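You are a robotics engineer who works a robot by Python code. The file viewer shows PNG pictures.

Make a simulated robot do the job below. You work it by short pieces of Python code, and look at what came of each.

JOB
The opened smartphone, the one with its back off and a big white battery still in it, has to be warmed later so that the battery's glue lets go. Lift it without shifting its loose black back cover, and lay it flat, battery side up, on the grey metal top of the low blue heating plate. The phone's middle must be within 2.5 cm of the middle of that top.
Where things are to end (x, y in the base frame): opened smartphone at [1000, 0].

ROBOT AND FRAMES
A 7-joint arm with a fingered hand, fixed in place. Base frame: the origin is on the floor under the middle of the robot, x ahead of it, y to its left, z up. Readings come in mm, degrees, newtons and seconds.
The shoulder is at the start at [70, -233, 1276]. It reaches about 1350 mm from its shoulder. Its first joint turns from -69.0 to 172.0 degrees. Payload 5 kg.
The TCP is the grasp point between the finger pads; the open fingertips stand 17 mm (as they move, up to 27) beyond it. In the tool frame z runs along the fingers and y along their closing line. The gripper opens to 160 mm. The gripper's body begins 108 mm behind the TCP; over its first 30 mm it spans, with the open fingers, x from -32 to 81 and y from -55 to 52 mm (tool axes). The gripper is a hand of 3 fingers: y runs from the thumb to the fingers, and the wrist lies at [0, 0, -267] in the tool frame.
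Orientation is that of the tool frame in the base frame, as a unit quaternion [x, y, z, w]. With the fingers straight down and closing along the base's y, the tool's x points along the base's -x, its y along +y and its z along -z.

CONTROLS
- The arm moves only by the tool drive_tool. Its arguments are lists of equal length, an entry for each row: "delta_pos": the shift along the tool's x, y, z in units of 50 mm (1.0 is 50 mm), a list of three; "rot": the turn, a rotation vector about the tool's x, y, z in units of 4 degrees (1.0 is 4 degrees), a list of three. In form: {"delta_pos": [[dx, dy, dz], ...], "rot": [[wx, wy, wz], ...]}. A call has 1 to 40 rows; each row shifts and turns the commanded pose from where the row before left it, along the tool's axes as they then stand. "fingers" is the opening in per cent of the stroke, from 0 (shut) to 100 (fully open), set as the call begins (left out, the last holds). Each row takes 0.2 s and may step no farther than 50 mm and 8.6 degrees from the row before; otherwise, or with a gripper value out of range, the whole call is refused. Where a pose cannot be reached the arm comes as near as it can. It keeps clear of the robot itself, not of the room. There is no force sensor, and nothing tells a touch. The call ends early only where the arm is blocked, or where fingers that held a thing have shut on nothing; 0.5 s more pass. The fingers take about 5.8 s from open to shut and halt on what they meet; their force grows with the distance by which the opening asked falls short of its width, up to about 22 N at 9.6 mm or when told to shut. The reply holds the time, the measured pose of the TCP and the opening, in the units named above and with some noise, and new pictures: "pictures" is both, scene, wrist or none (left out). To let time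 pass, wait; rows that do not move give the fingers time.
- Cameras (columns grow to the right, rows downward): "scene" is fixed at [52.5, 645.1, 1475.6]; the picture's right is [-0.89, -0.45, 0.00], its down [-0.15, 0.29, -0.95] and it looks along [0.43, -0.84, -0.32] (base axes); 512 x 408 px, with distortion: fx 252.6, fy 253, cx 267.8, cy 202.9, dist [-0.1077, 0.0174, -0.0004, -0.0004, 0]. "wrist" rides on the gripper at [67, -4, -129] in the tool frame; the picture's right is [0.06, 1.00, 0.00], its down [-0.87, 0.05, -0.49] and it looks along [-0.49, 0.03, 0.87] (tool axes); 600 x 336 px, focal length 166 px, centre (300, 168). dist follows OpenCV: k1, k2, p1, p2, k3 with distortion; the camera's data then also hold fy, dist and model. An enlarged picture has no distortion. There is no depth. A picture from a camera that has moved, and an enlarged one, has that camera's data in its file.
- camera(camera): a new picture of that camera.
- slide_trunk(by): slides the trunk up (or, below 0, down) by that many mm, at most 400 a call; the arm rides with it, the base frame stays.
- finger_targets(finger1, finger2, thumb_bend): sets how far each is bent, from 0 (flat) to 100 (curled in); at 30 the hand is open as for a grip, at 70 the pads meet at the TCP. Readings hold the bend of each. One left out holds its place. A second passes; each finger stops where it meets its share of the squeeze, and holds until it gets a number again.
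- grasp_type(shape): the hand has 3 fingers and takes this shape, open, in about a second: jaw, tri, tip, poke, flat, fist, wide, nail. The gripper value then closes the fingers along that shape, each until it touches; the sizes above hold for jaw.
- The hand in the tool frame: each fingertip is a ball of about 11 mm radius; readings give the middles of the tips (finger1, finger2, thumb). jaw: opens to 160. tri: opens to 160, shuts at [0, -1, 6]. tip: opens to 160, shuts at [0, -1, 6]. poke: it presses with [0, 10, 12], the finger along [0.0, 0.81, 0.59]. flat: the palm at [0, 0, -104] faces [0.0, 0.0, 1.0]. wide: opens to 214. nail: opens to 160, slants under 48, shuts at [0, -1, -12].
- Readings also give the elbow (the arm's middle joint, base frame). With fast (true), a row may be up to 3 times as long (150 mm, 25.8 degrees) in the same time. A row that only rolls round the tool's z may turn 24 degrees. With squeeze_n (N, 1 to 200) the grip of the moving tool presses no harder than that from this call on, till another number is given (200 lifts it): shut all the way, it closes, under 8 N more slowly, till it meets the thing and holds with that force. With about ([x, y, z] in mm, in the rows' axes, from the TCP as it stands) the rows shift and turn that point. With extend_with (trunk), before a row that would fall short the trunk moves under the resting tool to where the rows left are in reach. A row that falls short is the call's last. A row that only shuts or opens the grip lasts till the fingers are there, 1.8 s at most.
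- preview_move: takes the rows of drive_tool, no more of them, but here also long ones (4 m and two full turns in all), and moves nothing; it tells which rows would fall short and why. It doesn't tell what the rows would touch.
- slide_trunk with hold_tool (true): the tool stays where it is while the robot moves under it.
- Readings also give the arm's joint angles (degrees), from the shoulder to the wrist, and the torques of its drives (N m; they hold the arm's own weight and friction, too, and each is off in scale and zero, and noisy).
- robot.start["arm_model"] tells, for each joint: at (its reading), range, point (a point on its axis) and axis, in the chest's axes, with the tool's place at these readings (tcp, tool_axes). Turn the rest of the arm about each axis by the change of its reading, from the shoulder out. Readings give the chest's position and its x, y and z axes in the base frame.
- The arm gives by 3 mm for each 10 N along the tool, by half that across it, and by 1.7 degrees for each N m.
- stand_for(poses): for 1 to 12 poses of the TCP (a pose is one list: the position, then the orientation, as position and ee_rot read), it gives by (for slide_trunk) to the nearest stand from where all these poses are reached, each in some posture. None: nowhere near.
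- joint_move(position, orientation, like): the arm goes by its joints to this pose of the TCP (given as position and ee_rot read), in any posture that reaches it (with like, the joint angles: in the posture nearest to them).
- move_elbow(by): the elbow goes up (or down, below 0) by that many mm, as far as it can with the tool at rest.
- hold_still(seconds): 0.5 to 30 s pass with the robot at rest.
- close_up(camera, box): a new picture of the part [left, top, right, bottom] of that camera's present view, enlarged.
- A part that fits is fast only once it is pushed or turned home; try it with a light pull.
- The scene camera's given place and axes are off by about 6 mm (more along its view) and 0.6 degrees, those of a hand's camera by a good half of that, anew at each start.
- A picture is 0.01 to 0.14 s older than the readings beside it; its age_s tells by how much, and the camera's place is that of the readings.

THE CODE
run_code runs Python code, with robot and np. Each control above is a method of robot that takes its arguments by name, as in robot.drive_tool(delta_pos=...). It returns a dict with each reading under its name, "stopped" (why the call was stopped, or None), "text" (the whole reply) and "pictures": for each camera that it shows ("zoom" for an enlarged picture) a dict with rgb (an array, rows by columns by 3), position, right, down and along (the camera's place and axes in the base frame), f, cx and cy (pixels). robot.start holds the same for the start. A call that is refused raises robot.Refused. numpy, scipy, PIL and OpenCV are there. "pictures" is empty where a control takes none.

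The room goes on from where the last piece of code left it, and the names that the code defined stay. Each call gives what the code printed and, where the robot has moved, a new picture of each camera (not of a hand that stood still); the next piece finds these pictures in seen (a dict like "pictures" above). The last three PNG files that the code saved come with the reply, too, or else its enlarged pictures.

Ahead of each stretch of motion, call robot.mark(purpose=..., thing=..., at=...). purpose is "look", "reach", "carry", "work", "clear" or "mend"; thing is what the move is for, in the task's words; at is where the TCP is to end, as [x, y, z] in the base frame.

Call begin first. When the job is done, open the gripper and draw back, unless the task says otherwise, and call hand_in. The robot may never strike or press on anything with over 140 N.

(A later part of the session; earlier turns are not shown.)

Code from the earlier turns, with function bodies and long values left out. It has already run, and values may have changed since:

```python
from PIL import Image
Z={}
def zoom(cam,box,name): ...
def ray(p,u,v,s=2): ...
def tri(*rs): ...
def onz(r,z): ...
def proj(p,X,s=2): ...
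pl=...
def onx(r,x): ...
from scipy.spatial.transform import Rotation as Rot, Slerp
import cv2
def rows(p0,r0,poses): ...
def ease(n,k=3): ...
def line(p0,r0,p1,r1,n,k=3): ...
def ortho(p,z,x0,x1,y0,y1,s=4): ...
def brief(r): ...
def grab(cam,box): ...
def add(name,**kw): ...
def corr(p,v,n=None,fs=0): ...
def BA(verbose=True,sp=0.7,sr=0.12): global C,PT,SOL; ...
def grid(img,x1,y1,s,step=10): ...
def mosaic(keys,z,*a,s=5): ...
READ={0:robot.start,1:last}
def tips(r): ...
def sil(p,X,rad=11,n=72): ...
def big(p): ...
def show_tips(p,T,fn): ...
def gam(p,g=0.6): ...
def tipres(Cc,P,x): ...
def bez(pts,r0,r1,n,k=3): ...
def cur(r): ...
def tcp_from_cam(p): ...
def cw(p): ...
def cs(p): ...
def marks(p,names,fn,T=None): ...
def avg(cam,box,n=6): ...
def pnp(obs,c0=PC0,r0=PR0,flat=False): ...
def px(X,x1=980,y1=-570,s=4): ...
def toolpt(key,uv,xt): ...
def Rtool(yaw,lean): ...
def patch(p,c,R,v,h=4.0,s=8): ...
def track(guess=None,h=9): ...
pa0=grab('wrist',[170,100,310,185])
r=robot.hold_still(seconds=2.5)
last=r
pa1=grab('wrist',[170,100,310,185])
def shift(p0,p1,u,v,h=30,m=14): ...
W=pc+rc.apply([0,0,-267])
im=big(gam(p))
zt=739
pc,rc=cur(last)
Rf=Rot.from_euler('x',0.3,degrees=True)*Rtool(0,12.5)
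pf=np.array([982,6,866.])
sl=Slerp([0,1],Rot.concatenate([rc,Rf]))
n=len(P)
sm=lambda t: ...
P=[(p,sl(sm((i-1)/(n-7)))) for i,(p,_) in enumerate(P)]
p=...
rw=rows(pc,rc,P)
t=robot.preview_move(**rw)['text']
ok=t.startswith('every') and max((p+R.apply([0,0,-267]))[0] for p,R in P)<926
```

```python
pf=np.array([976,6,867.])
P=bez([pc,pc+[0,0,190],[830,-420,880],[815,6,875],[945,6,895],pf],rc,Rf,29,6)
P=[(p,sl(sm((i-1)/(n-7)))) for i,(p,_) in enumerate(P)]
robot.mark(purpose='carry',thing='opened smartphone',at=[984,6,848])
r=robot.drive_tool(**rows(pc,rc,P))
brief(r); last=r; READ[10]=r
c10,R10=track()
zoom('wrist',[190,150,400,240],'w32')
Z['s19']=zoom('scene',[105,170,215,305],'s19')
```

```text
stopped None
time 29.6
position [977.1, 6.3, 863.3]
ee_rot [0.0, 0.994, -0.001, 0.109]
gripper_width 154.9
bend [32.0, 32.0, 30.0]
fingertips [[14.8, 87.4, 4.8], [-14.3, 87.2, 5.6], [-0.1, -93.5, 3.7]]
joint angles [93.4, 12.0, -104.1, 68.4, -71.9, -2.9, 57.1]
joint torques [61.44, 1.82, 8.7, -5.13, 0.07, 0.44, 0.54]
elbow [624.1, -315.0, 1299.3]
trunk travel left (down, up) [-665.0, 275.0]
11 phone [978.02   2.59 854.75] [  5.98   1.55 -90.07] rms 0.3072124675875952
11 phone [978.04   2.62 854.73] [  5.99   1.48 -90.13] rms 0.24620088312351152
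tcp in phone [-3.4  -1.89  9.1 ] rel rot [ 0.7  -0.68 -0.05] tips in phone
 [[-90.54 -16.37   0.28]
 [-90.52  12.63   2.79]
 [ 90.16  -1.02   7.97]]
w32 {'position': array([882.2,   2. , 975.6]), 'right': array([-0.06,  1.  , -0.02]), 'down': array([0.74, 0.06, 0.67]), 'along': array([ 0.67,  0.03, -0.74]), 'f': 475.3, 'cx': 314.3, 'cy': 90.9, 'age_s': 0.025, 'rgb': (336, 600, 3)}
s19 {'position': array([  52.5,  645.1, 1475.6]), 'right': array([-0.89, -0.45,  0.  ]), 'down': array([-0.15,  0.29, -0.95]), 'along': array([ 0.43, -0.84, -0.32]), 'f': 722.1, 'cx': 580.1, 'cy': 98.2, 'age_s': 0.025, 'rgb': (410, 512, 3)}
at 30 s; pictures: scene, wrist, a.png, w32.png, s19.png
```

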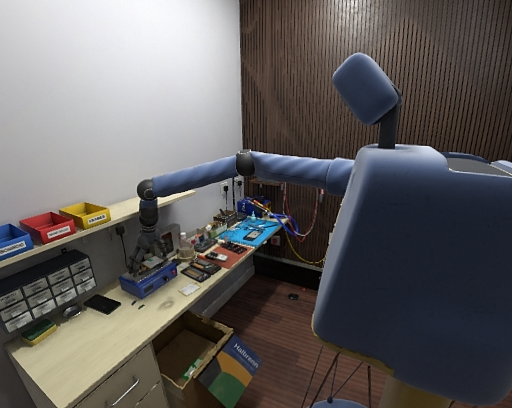

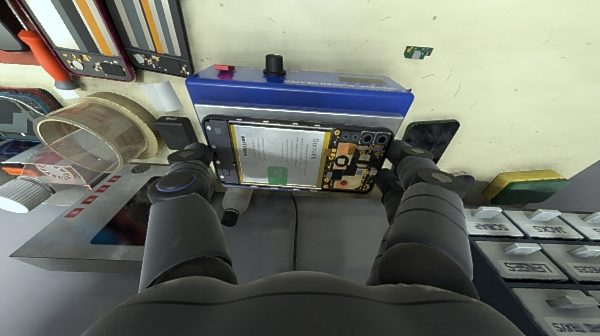

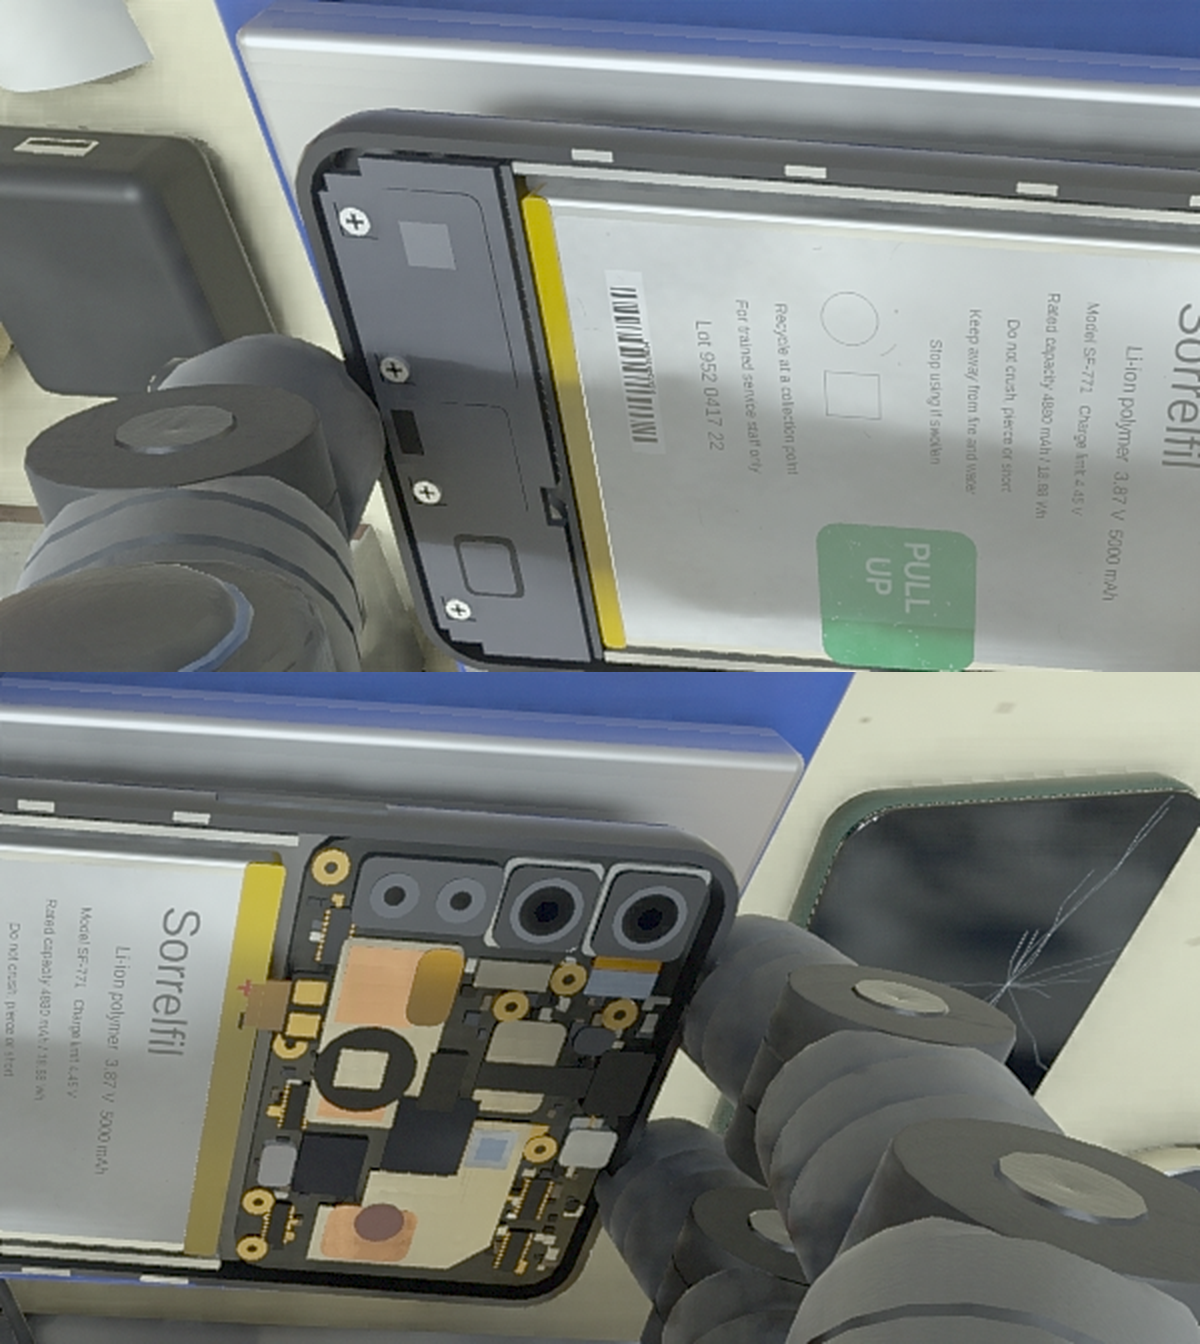

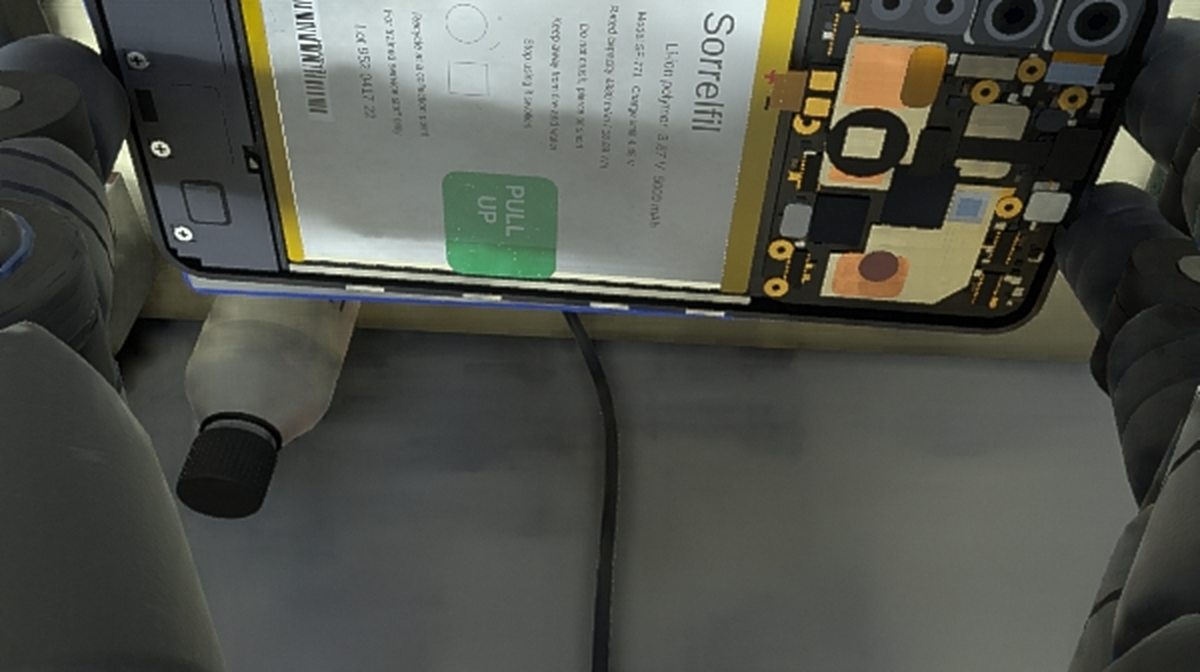

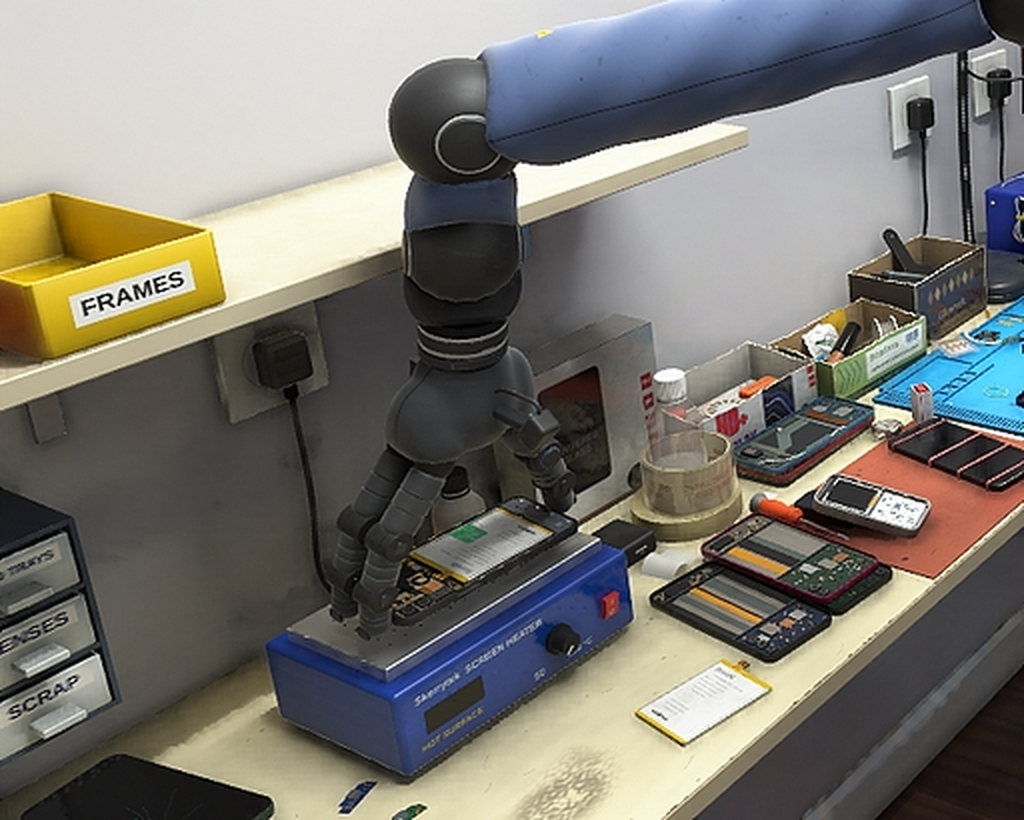

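```python
pa,pb=cw(grab('wrist',[170,100,310,185])),cw(grab('wrist',[300,105,450,200]))
for z in (825,827,829): 
    A,B=onz(ray(pa,238,38),z),onz(ray(pb,804,90),z); print(z,A,B,np.linalg.norm(A-B))
low=min((c10+R10.apply([a,b,-4]))[2] for a in (76,-76) for b in (34,-34)); print('lowest corner',low,'tips',tips(last))
pc,rc=cur(last); print('wrist',pc+rc.apply([0,0,-267]), tcp_from_cam(Z['w32'])[0])
print(robot.preview_move(delta_pos=[[0,0,0]],rot=[[0,0,0]])['text'])
A,B=onz(ray(pa,238,38),826.5),onz(ray(pb,804,90),826.5)
if abs((A[0]+B[0])/2-942)<4 and abs(np.linalg.norm(A-B)-199)<4:
    pf=pc+[6.5,1,-16.5]
    robot.mark(purpose='carry',thing='opened smartphone',at=pf.tolist())
    P=[(pc+d,rc) for d in ([2,0.3,-2],[4.5,0.7,-5.5],[6,1,-9.5],[6.5,1,-13],[6.5,1,-15.3],[6.5,1,-16.5])]
    r=robot.drive_tool(**rows(pc,rc,P)); brief(r); last=r; READ[11]=r
    c11,R11=track(); print(tips(r),'lowest corner',min((c11+R11.apply([a,b,-4]))[2] for a in (76,-76) for b in (34,-34)))
    print(robot.preview_move(delta_pos=[[0,0,0]],rot=[[0,0,0]])['text'])
    Image.fromarray(big(gam(avg('scene',[118,245,180,292],3)))).save('b.png')
```

```text
825 [943.46 -96.19 825.  ] [942.93 104.85 825.  ] 201.0376645769571
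827 [942.6  -94.93 827.  ] [942.08 103.51 827.  ] 198.4381634324784
829 [941.75 -93.66 829.  ] [941.23 102.18 829.  ] 195.83866228799974
lowest corner 845.2395102913524 tips [[963.71  93.69 855.23]
 [992.29  93.49 860.76]
 [977.98 -87.21 859.9 ]]
wrist [ 919.24    6.83 1123.95] [975.22   5.8  863.67]
every row is in reach
fingertips at the last pose, as now bent (base frame): [[963.0, 94.0, 854.0], [993.0, 93.0, 860.0], [977.0, -88.0, 859.0]]
stopped None
time 31.3
position [983.5, 7.6, 846.8]
ee_rot [0.001, 0.994, 0.0, 0.11]
gripper_width 154.9
bend [32.0, 32.0, 30.0]
fingertips [[14.8, 87.4, 4.8], [-14.3, 87.2, 5.6], [-0.1, -93.5, 3.7]]
joint angles [92.3, 11.4, -104.5, 66.7, -70.9, -3.2, 56.1]
joint torques [60.55, 1.21, 8.74, -4.63, 0.13, 0.5, 0.54]
elbow [630.7, -307.0, 1288.5]
trunk travel left (down, up) [-665.0, 275.0]
11 phone [986.05   4.56 838.47] [  6.07   1.68 -90.26] rms 0.16844773652662193
11 phone [986.05   4.56 838.48] [  6.1    1.69 -90.26] rms 0.1273556459745389
tcp in phone [-3.41 -1.89  9.11] rel rot [ 0.68 -0.67 -0.04] tips in phone
 [[-90.55 -16.4    0.31]
 [-90.53  12.6    2.8 ]
 [ 90.15  -1.01   7.97]]
[[970.28  95.03 838.9 ]
 [998.85  94.77 844.48]
 [984.22 -85.9  843.19]] lowest corner 828.6538431185635
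every row is in reach
fingertips at the last pose, as now bent (base frame): [[970.0, 95.0, 838.0], [999.0, 94.0, 844.0], [984.0, -87.0, 842.0]]
at 31 s; pictures: scene, wrist, a.png, b.png
```

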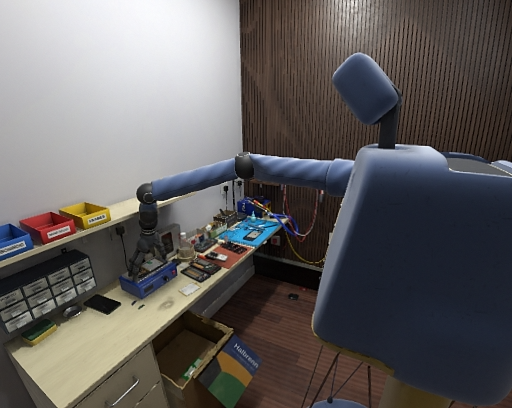

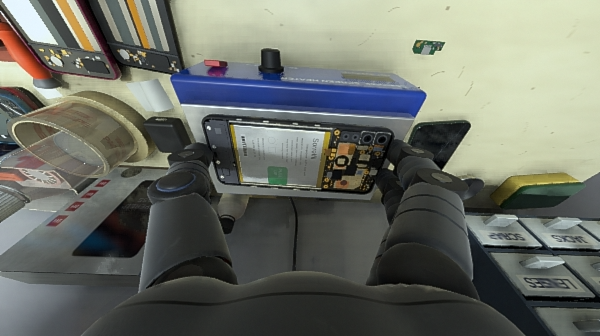

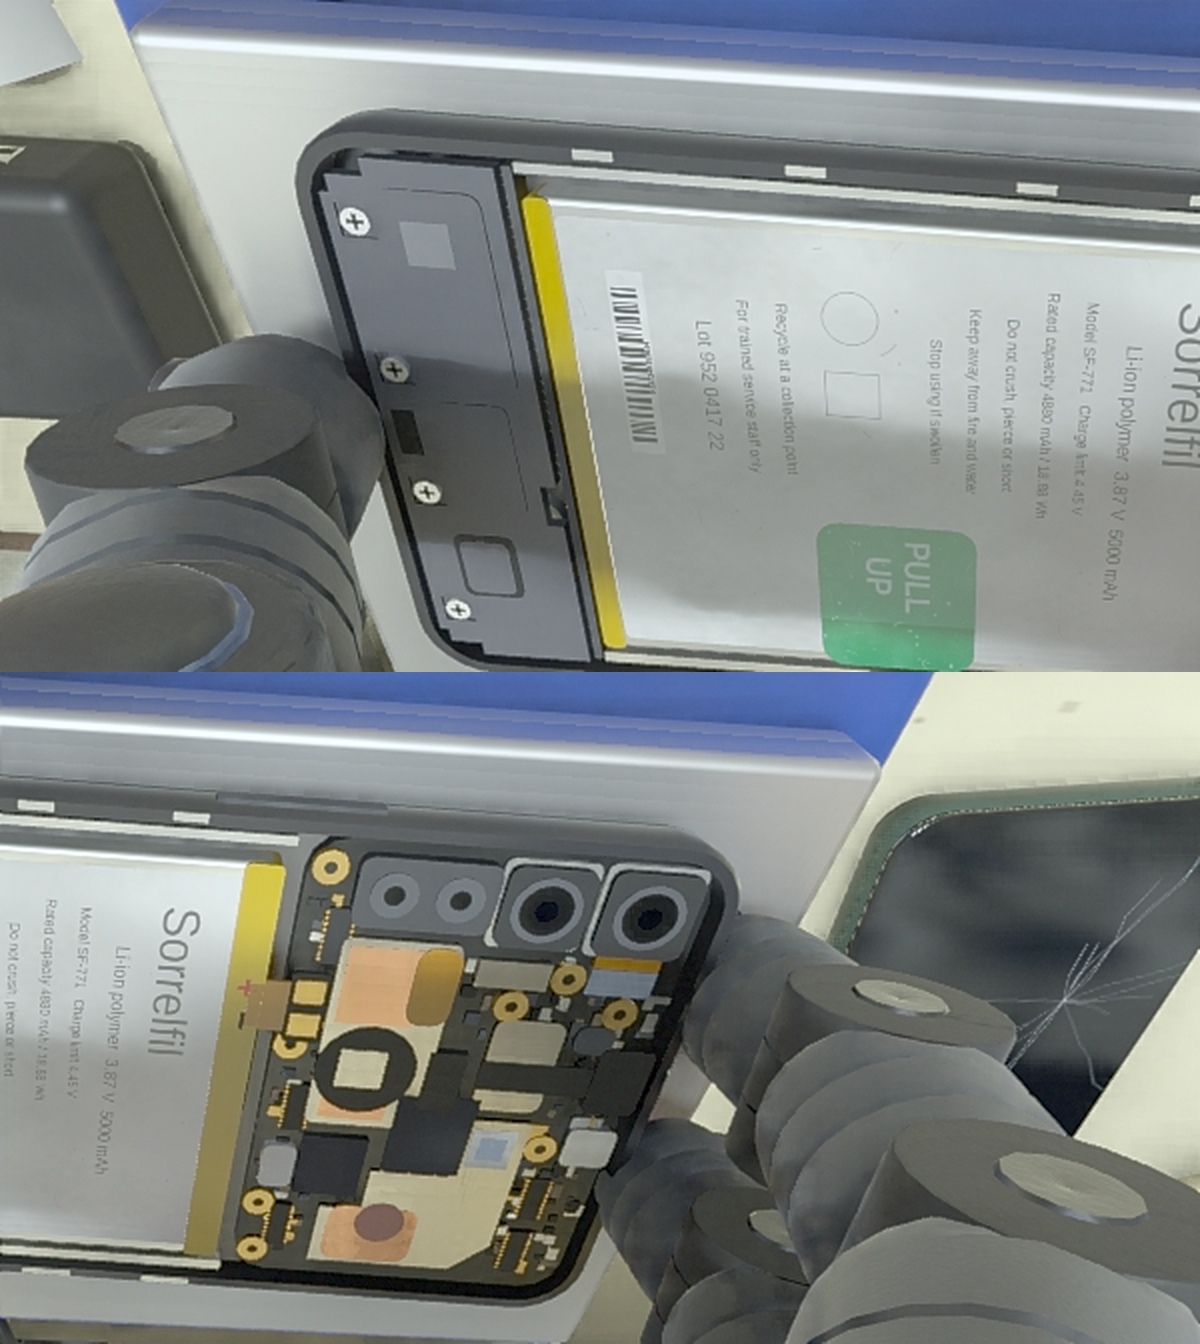

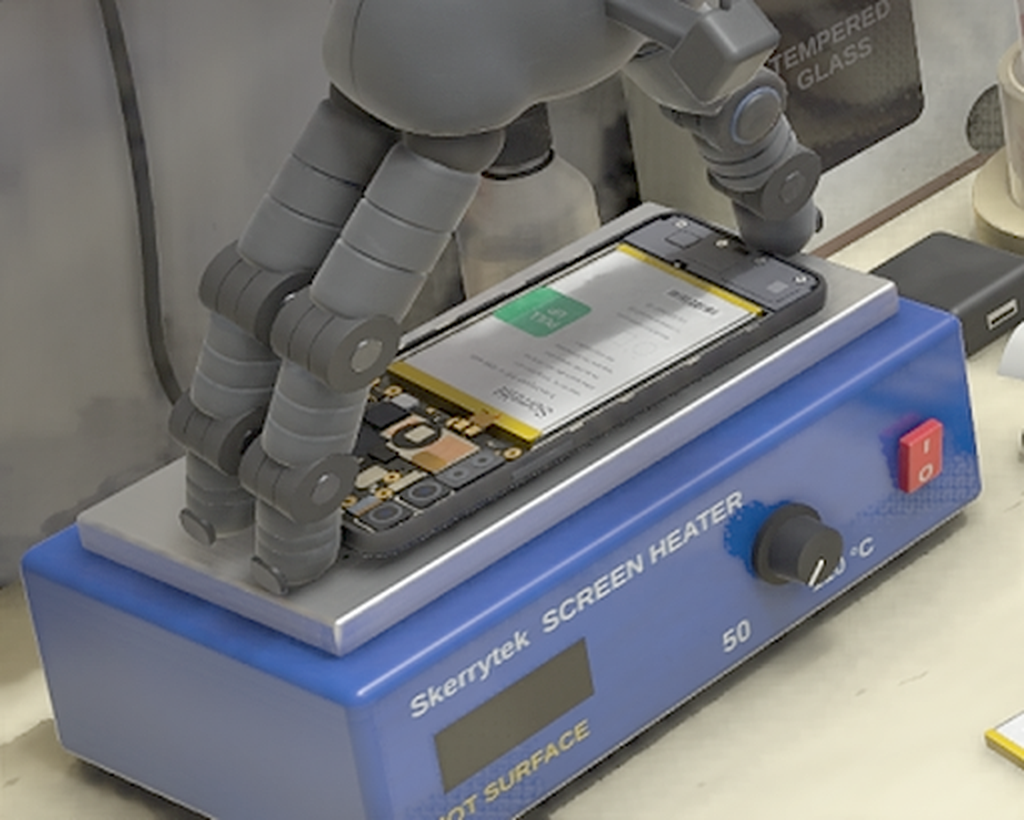

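```python
pc,rc=cur(last)
robot.mark(purpose='carry',thing='opened smartphone',at=(pc+[0,0,-2]).tolist())
r=robot.drive_tool(**rows(pc,rc,[(pc+[0,0,-1.2],rc),(pc+[0,0,-2],rc)])); print(r['position'],r['joint torques'],r['stopped'])
r=robot.drive_tool(delta_pos=[[0,0,0]]*4,rot=[[0,0,0]]*4,squeeze_n=1)
brief(r); last=r
c12,R12=track(h=12)
Image.fromarray(big(gam(avg('scene',[118,245,180,292],3)))).save('b.png')
```

```text
[983.0, 8.1, 846.3] [57.5, 0.51, 7.85, -3.8, -0.11, 0.71, 0.4] None
stopped None
time 32.6
position [981.8, 7.5, 846.1]
ee_rot [0.002, 0.994, 0.0, 0.109]
gripper_width 153.9
bend [32.0, 33.0, 30.0]
fingertips [[14.8, 87.2, 4.7], [-15.2, 85.8, 6.9], [-0.4, -95.5, 3.5]]
joint angles [92.2, 11.4, -104.4, 66.6, -70.8, -3.2, 56.2]
joint torques [57.55, 0.81, 6.85, -4.6, -0.42, 0.85, 0.46]
elbow [627.0, -306.0, 1290.2]
trunk travel left (down, up) [-665.0, 275.0]
11 phone [985.04   2.79 836.63] [ -0.08   3.45 -90.28] rms 0.41930203614679695
11 phone [985.04   2.79 836.57] [ -0.16   3.4  -90.32] rms 0.2754987993551634
tcp in phone [-5.88 -2.58 10.06] rel rot [ 6.84 -2.35  0.02] tips in phone
 [[-92.49 -16.07  -2.69]
 [-91.37  13.69   1.81]
 [ 89.65  -1.33  12.15]]
at 33 s; pictures: scene, wrist, a.png, b.png
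```

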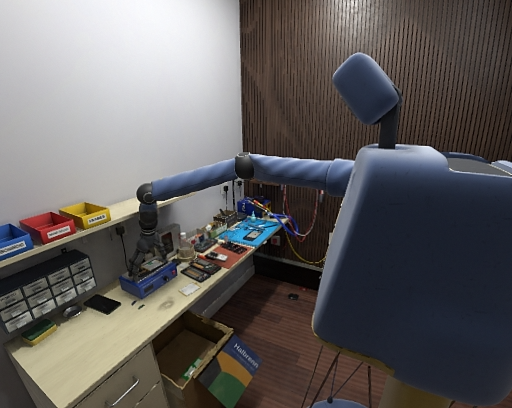

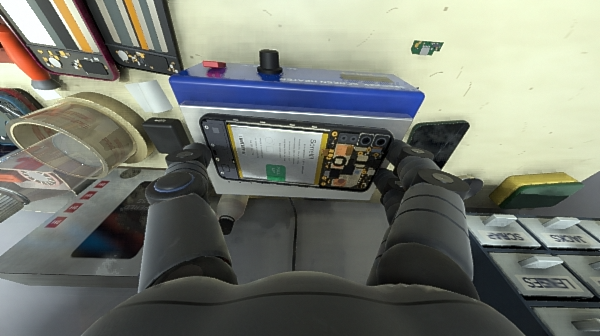

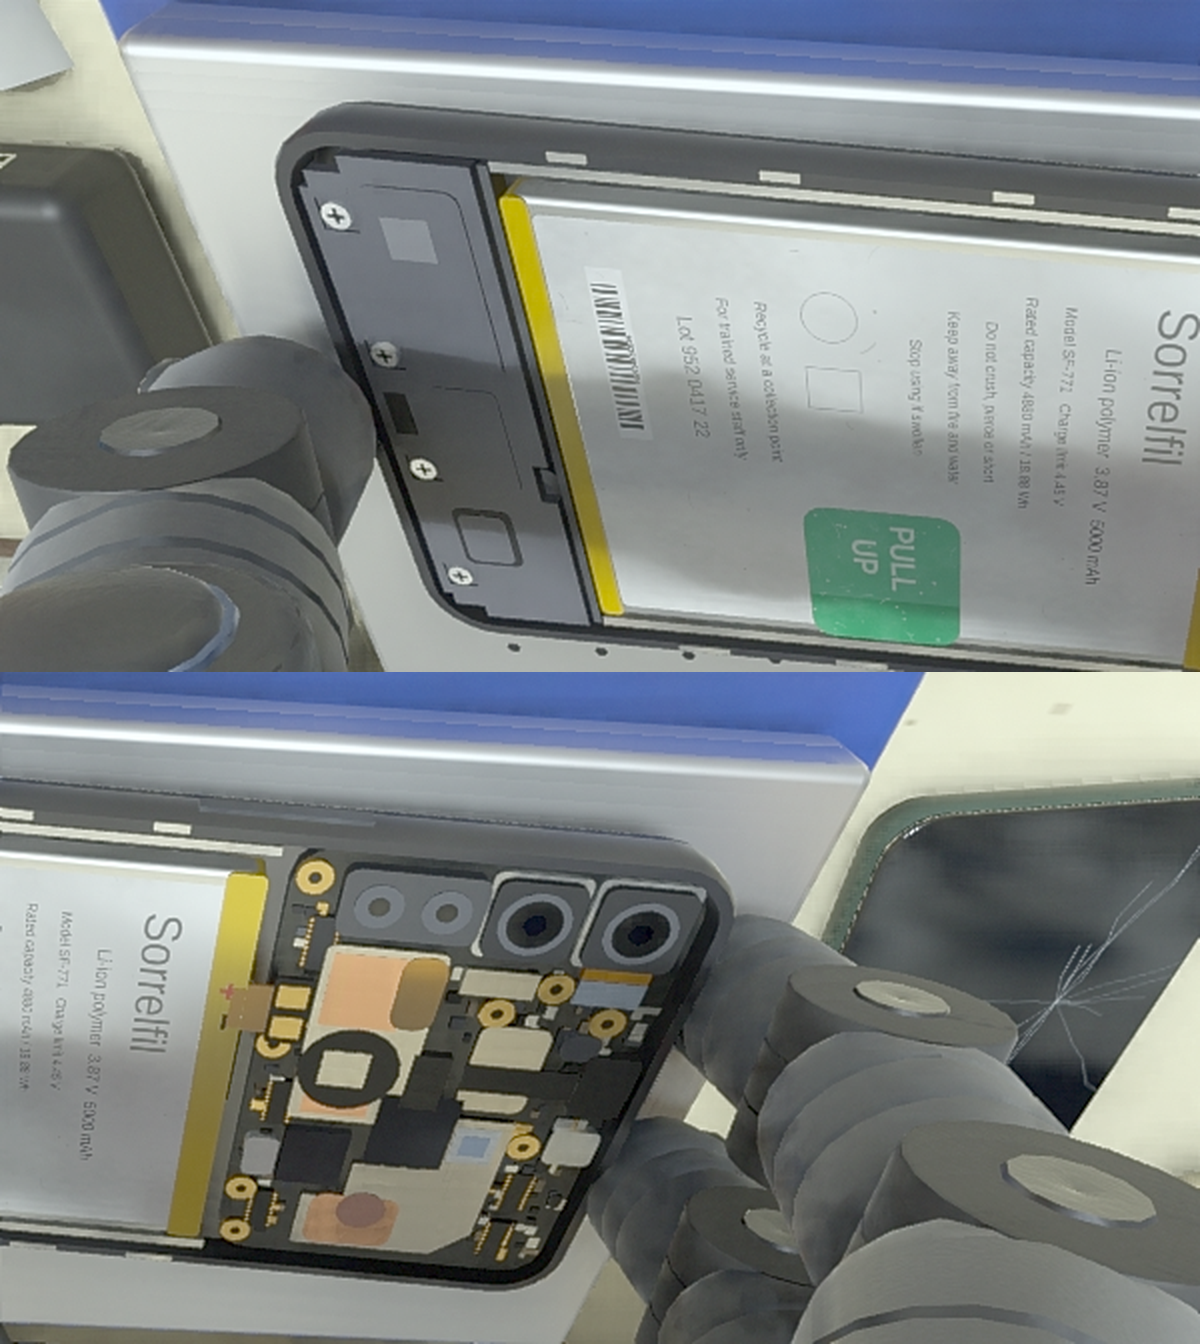

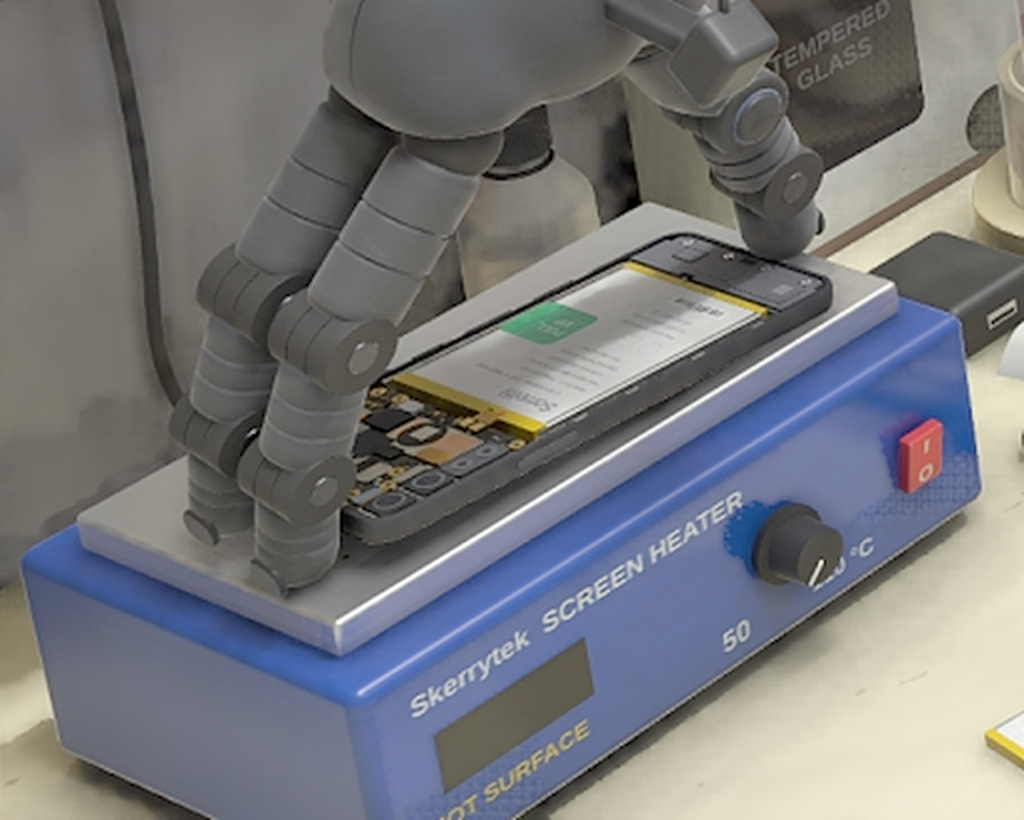

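```python
pc,rc=cur(last)
robot.mark(purpose='clear',thing='opened smartphone',at=pc.tolist())
r=robot.drive_tool(delta_pos=[[0,0,0]],rot=[[0,0,0]],fingers=86)
brief(r); last=r
c13,R13=track(guess=(np.array([985,3,831.2]),Rot.from_euler('z',-90.3,degrees=True)),h=14)
print(tips(r))
Image.fromarray(big(gam(avg('scene',[118,245,180,292],3)))).save('b.png')
```

```text
stopped None
time 34.2
position [982.1, 6.6, 844.8]
ee_rot [0.001, 0.994, 0.0, 0.11]
gripper_width 184.0
bend [21.0, 21.0, 15.0]
fingertips [[14.8, 103.2, -0.8], [-14.5, 102.7, -1.1], [-0.6, -103.5, -2.8]]
joint angles [92.1, 11.3, -104.5, 66.6, -70.8, -3.4, 56.1]
joint torques [60.05, 0.73, 7.9, -4.97, 0.04, 0.56, 0.53]
elbow [628.9, -306.0, 1288.3]
trunk travel left (down, up) [-665.0, 275.0]
11 phone [984.11   3.87 831.63] [ -0.22  -0.18 -90.58] rms 0.2889540120559896
11 phone [984.12   3.87 831.64] [ -0.19  -0.18 -90.58] rms 0.11583447648405604
tcp in phone [-4.08 -2.6  12.99] rel rot [6.91 1.01 0.14] tips in phone
 [[-107.19  -17.88   10.69]
 [-106.86   10.64   17.44]
 [  99.43   -1.97   15.67]]
[[967.69 109.83 842.37]
 [996.21 109.27 849.07]
 [981.87 -96.9  847.64]]
at 34 s; pictures: scene, wrist, a.png, b.png
```

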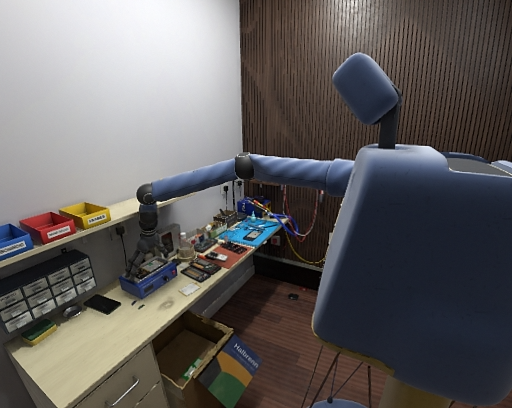

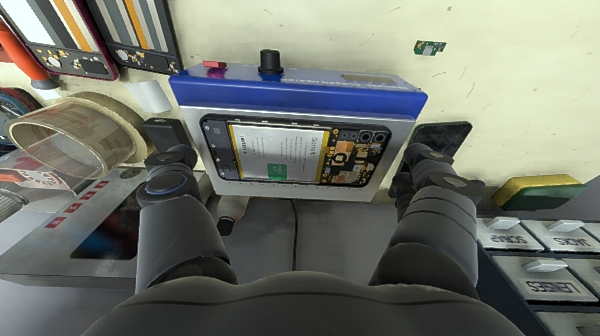

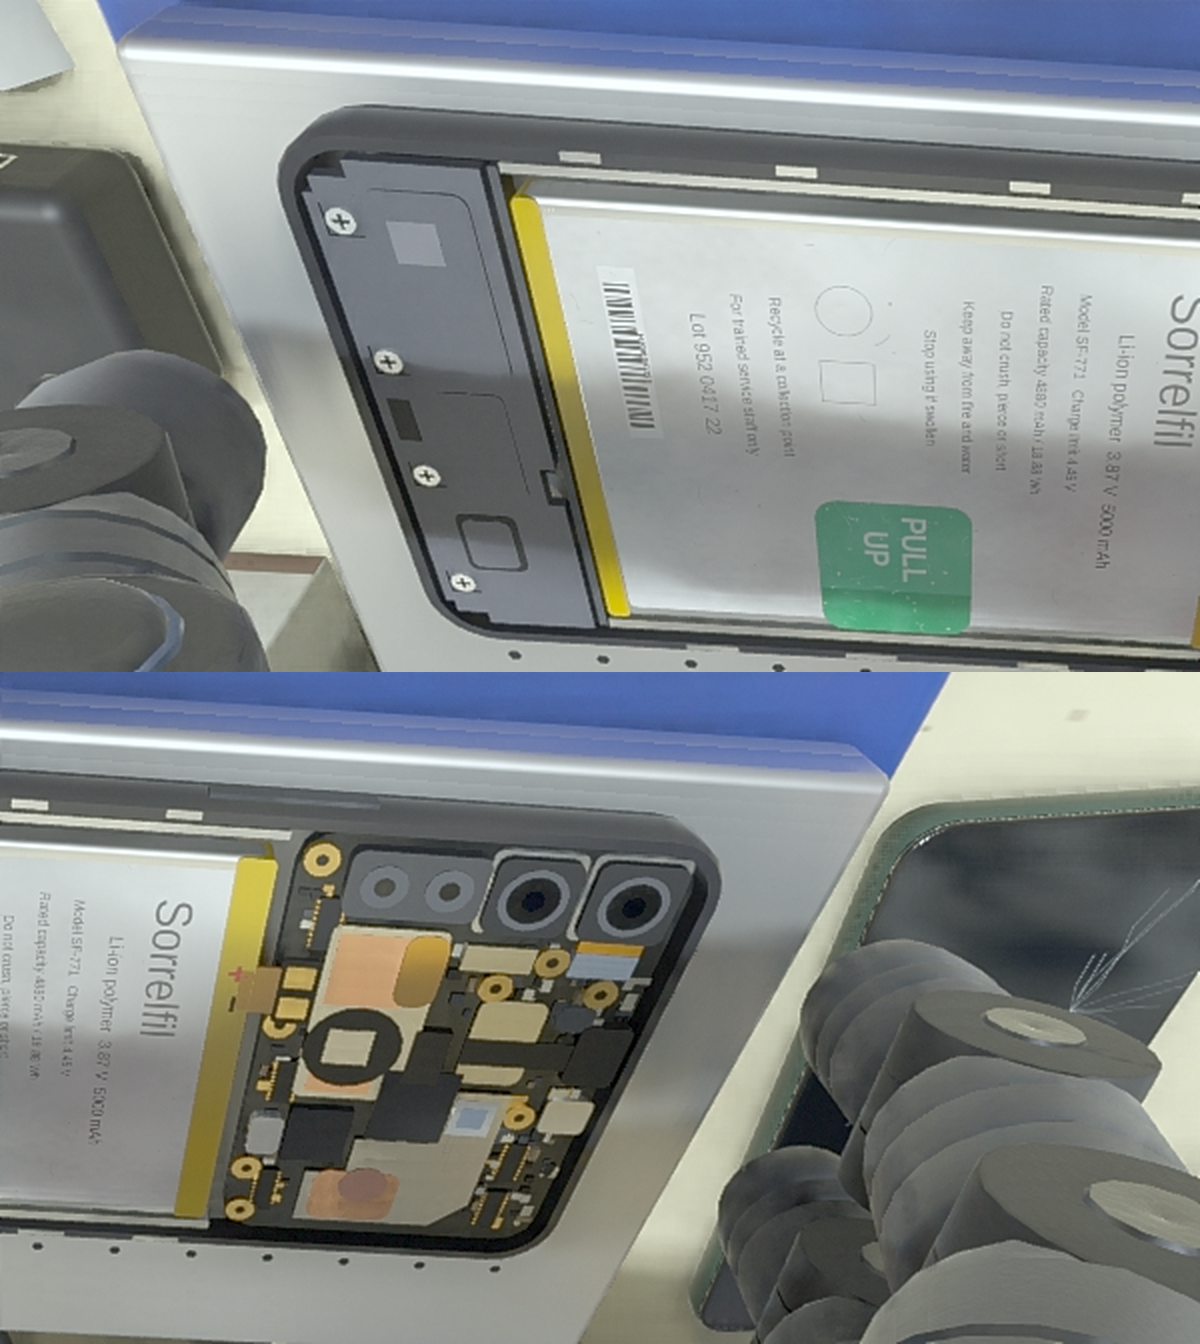

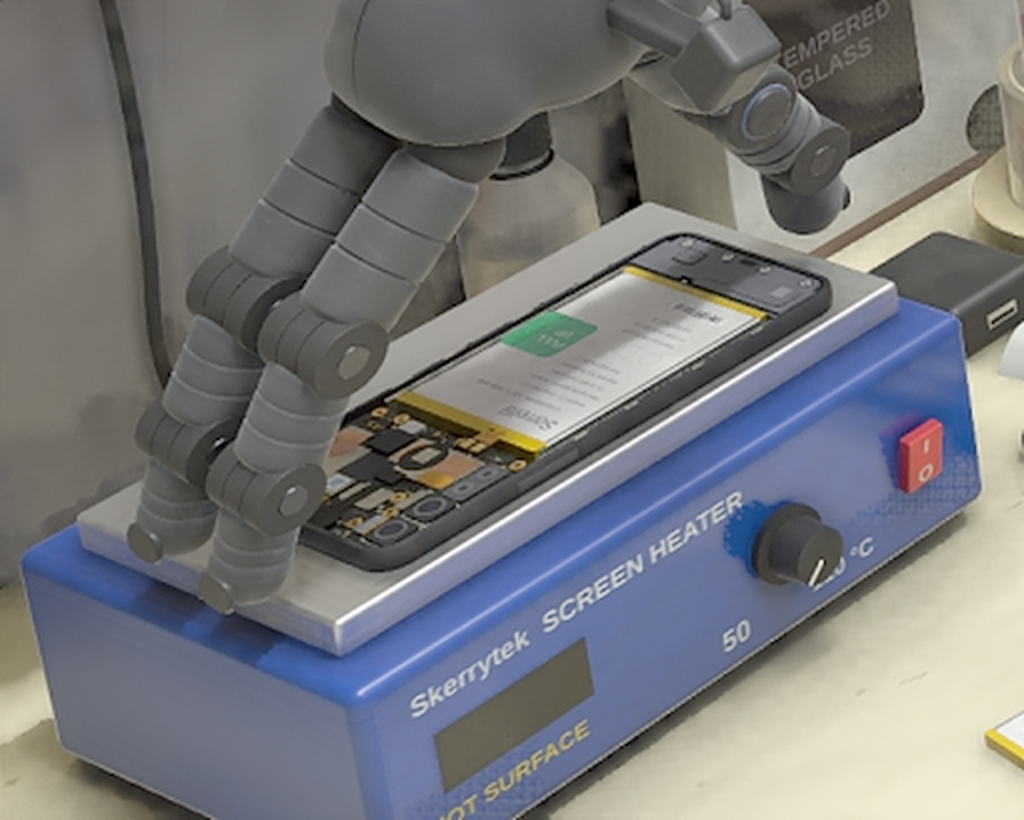

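```python
pc,rc=cur(last); pe=np.array([830,7,960.])
robot.mark(purpose='clear',thing='opened smartphone',at=pe.tolist())
r=robot.drive_tool(**rows(pc,rc,bez([pc,pc+[-30,0,45],pe],rc,rc,9,3)),fingers=100)
brief(r); last=r
p=cw(grab('wrist',[220,140,380,230])); C['wf']=p
Image.fromarray(np.vstack([mosaic(['wf'],827.2,930,1070,-110,120,s=4),mosaic(['wf'],835.2,930,1070,-110,120,s=4)])).save('a.png')
q=avg('scene',[230,218,275,250],3)
Image.fromarray(np.vstack([big(Z['s1'])[200:640],big(q)[200:640]])).save('b.png')
for uv in ((320,505),(510,545),(725,345),(560,315)): print('cover shift px',shift(Z['s1'],q,*uv,h=22))
Image.fromarray(big(avg('scene',[115,250,185,302],3))).save('c.png')
```

```text
stopped None
time 36.5
position [831.2, 6.9, 960.5]
ee_rot [0.001, 0.994, 0.0, 0.11]
gripper_width 213.5
bend [7.0, 9.0, 0.0]
fingertips [[15.3, 118.8, -12.1], [-14.9, 118.7, -11.0], [-0.6, -118.9, -16.4]]
joint angles [107.2, 18.0, -110.1, 97.0, -71.1, 1.7, 78.6]
joint torques [52.42, 1.18, 9.2, -7.03, -0.27, 0.56, 0.52]
elbow [595.9, -371.1, 1424.1]
trunk travel left (down, up) [-665.0, 275.0]
cover shift px [-2.22  2.5   0.97]
cover shift px [-0.85  2.14  0.94]
cover shift px [-2.34  2.01  0.98]
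cover shift px [-2.15  2.1   0.98]
at 36 s; pictures: scene, wrist, a.png, b.png, c.png
```

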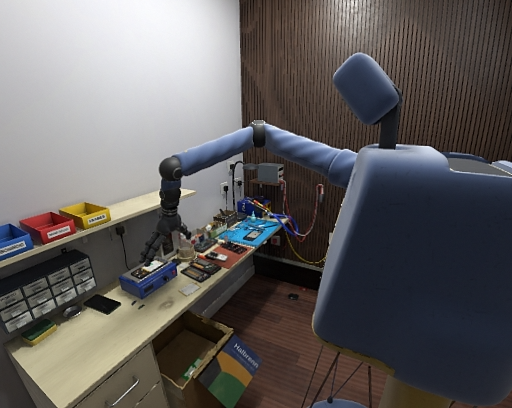

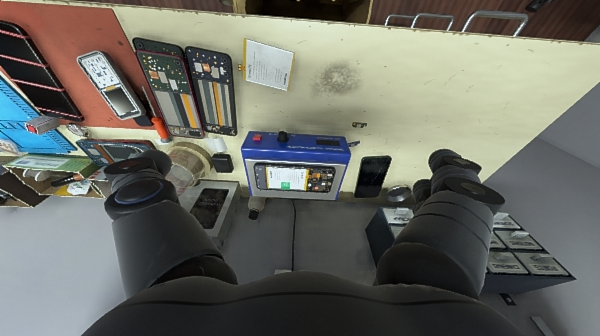

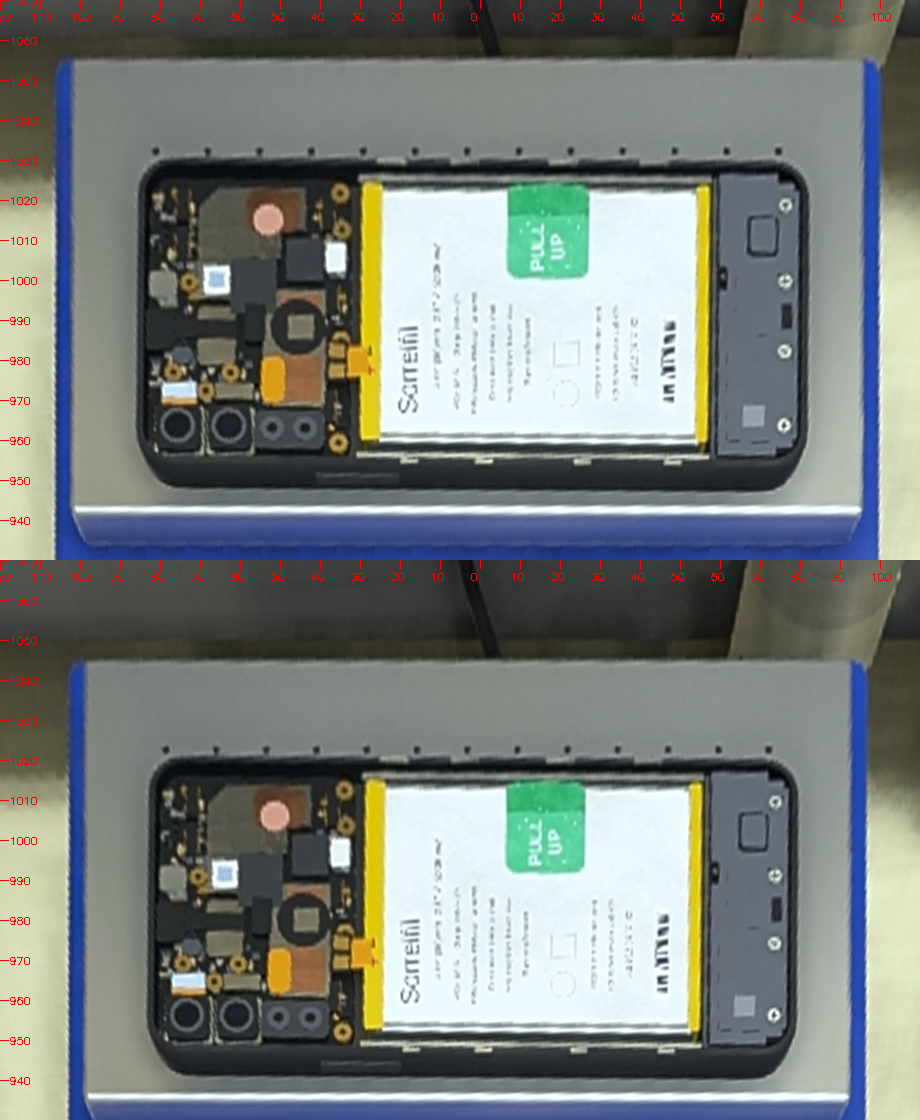

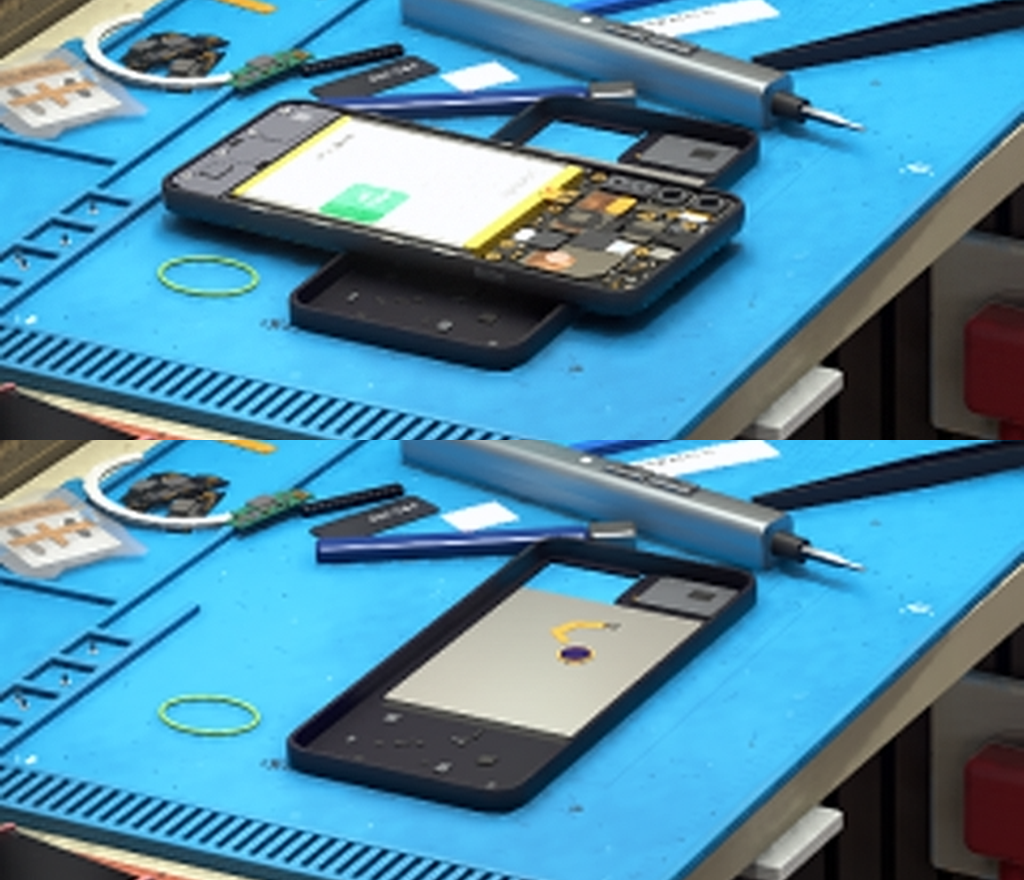

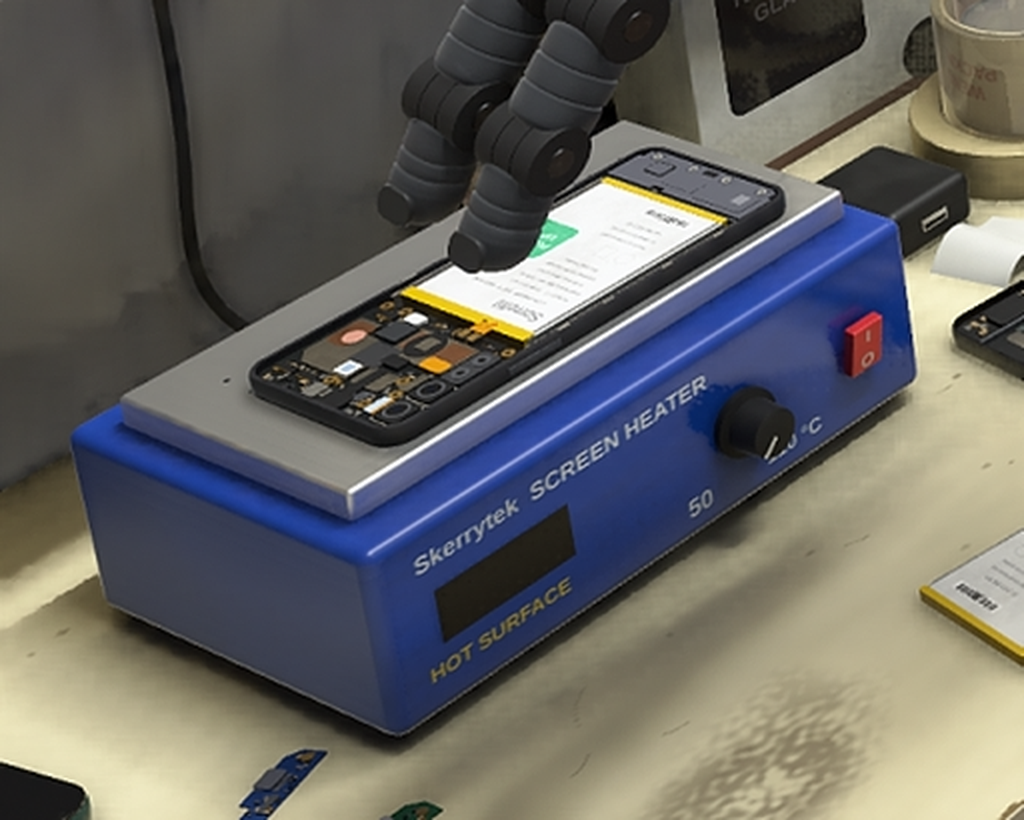

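Request:
hand_in()

```text
Handed in.
```

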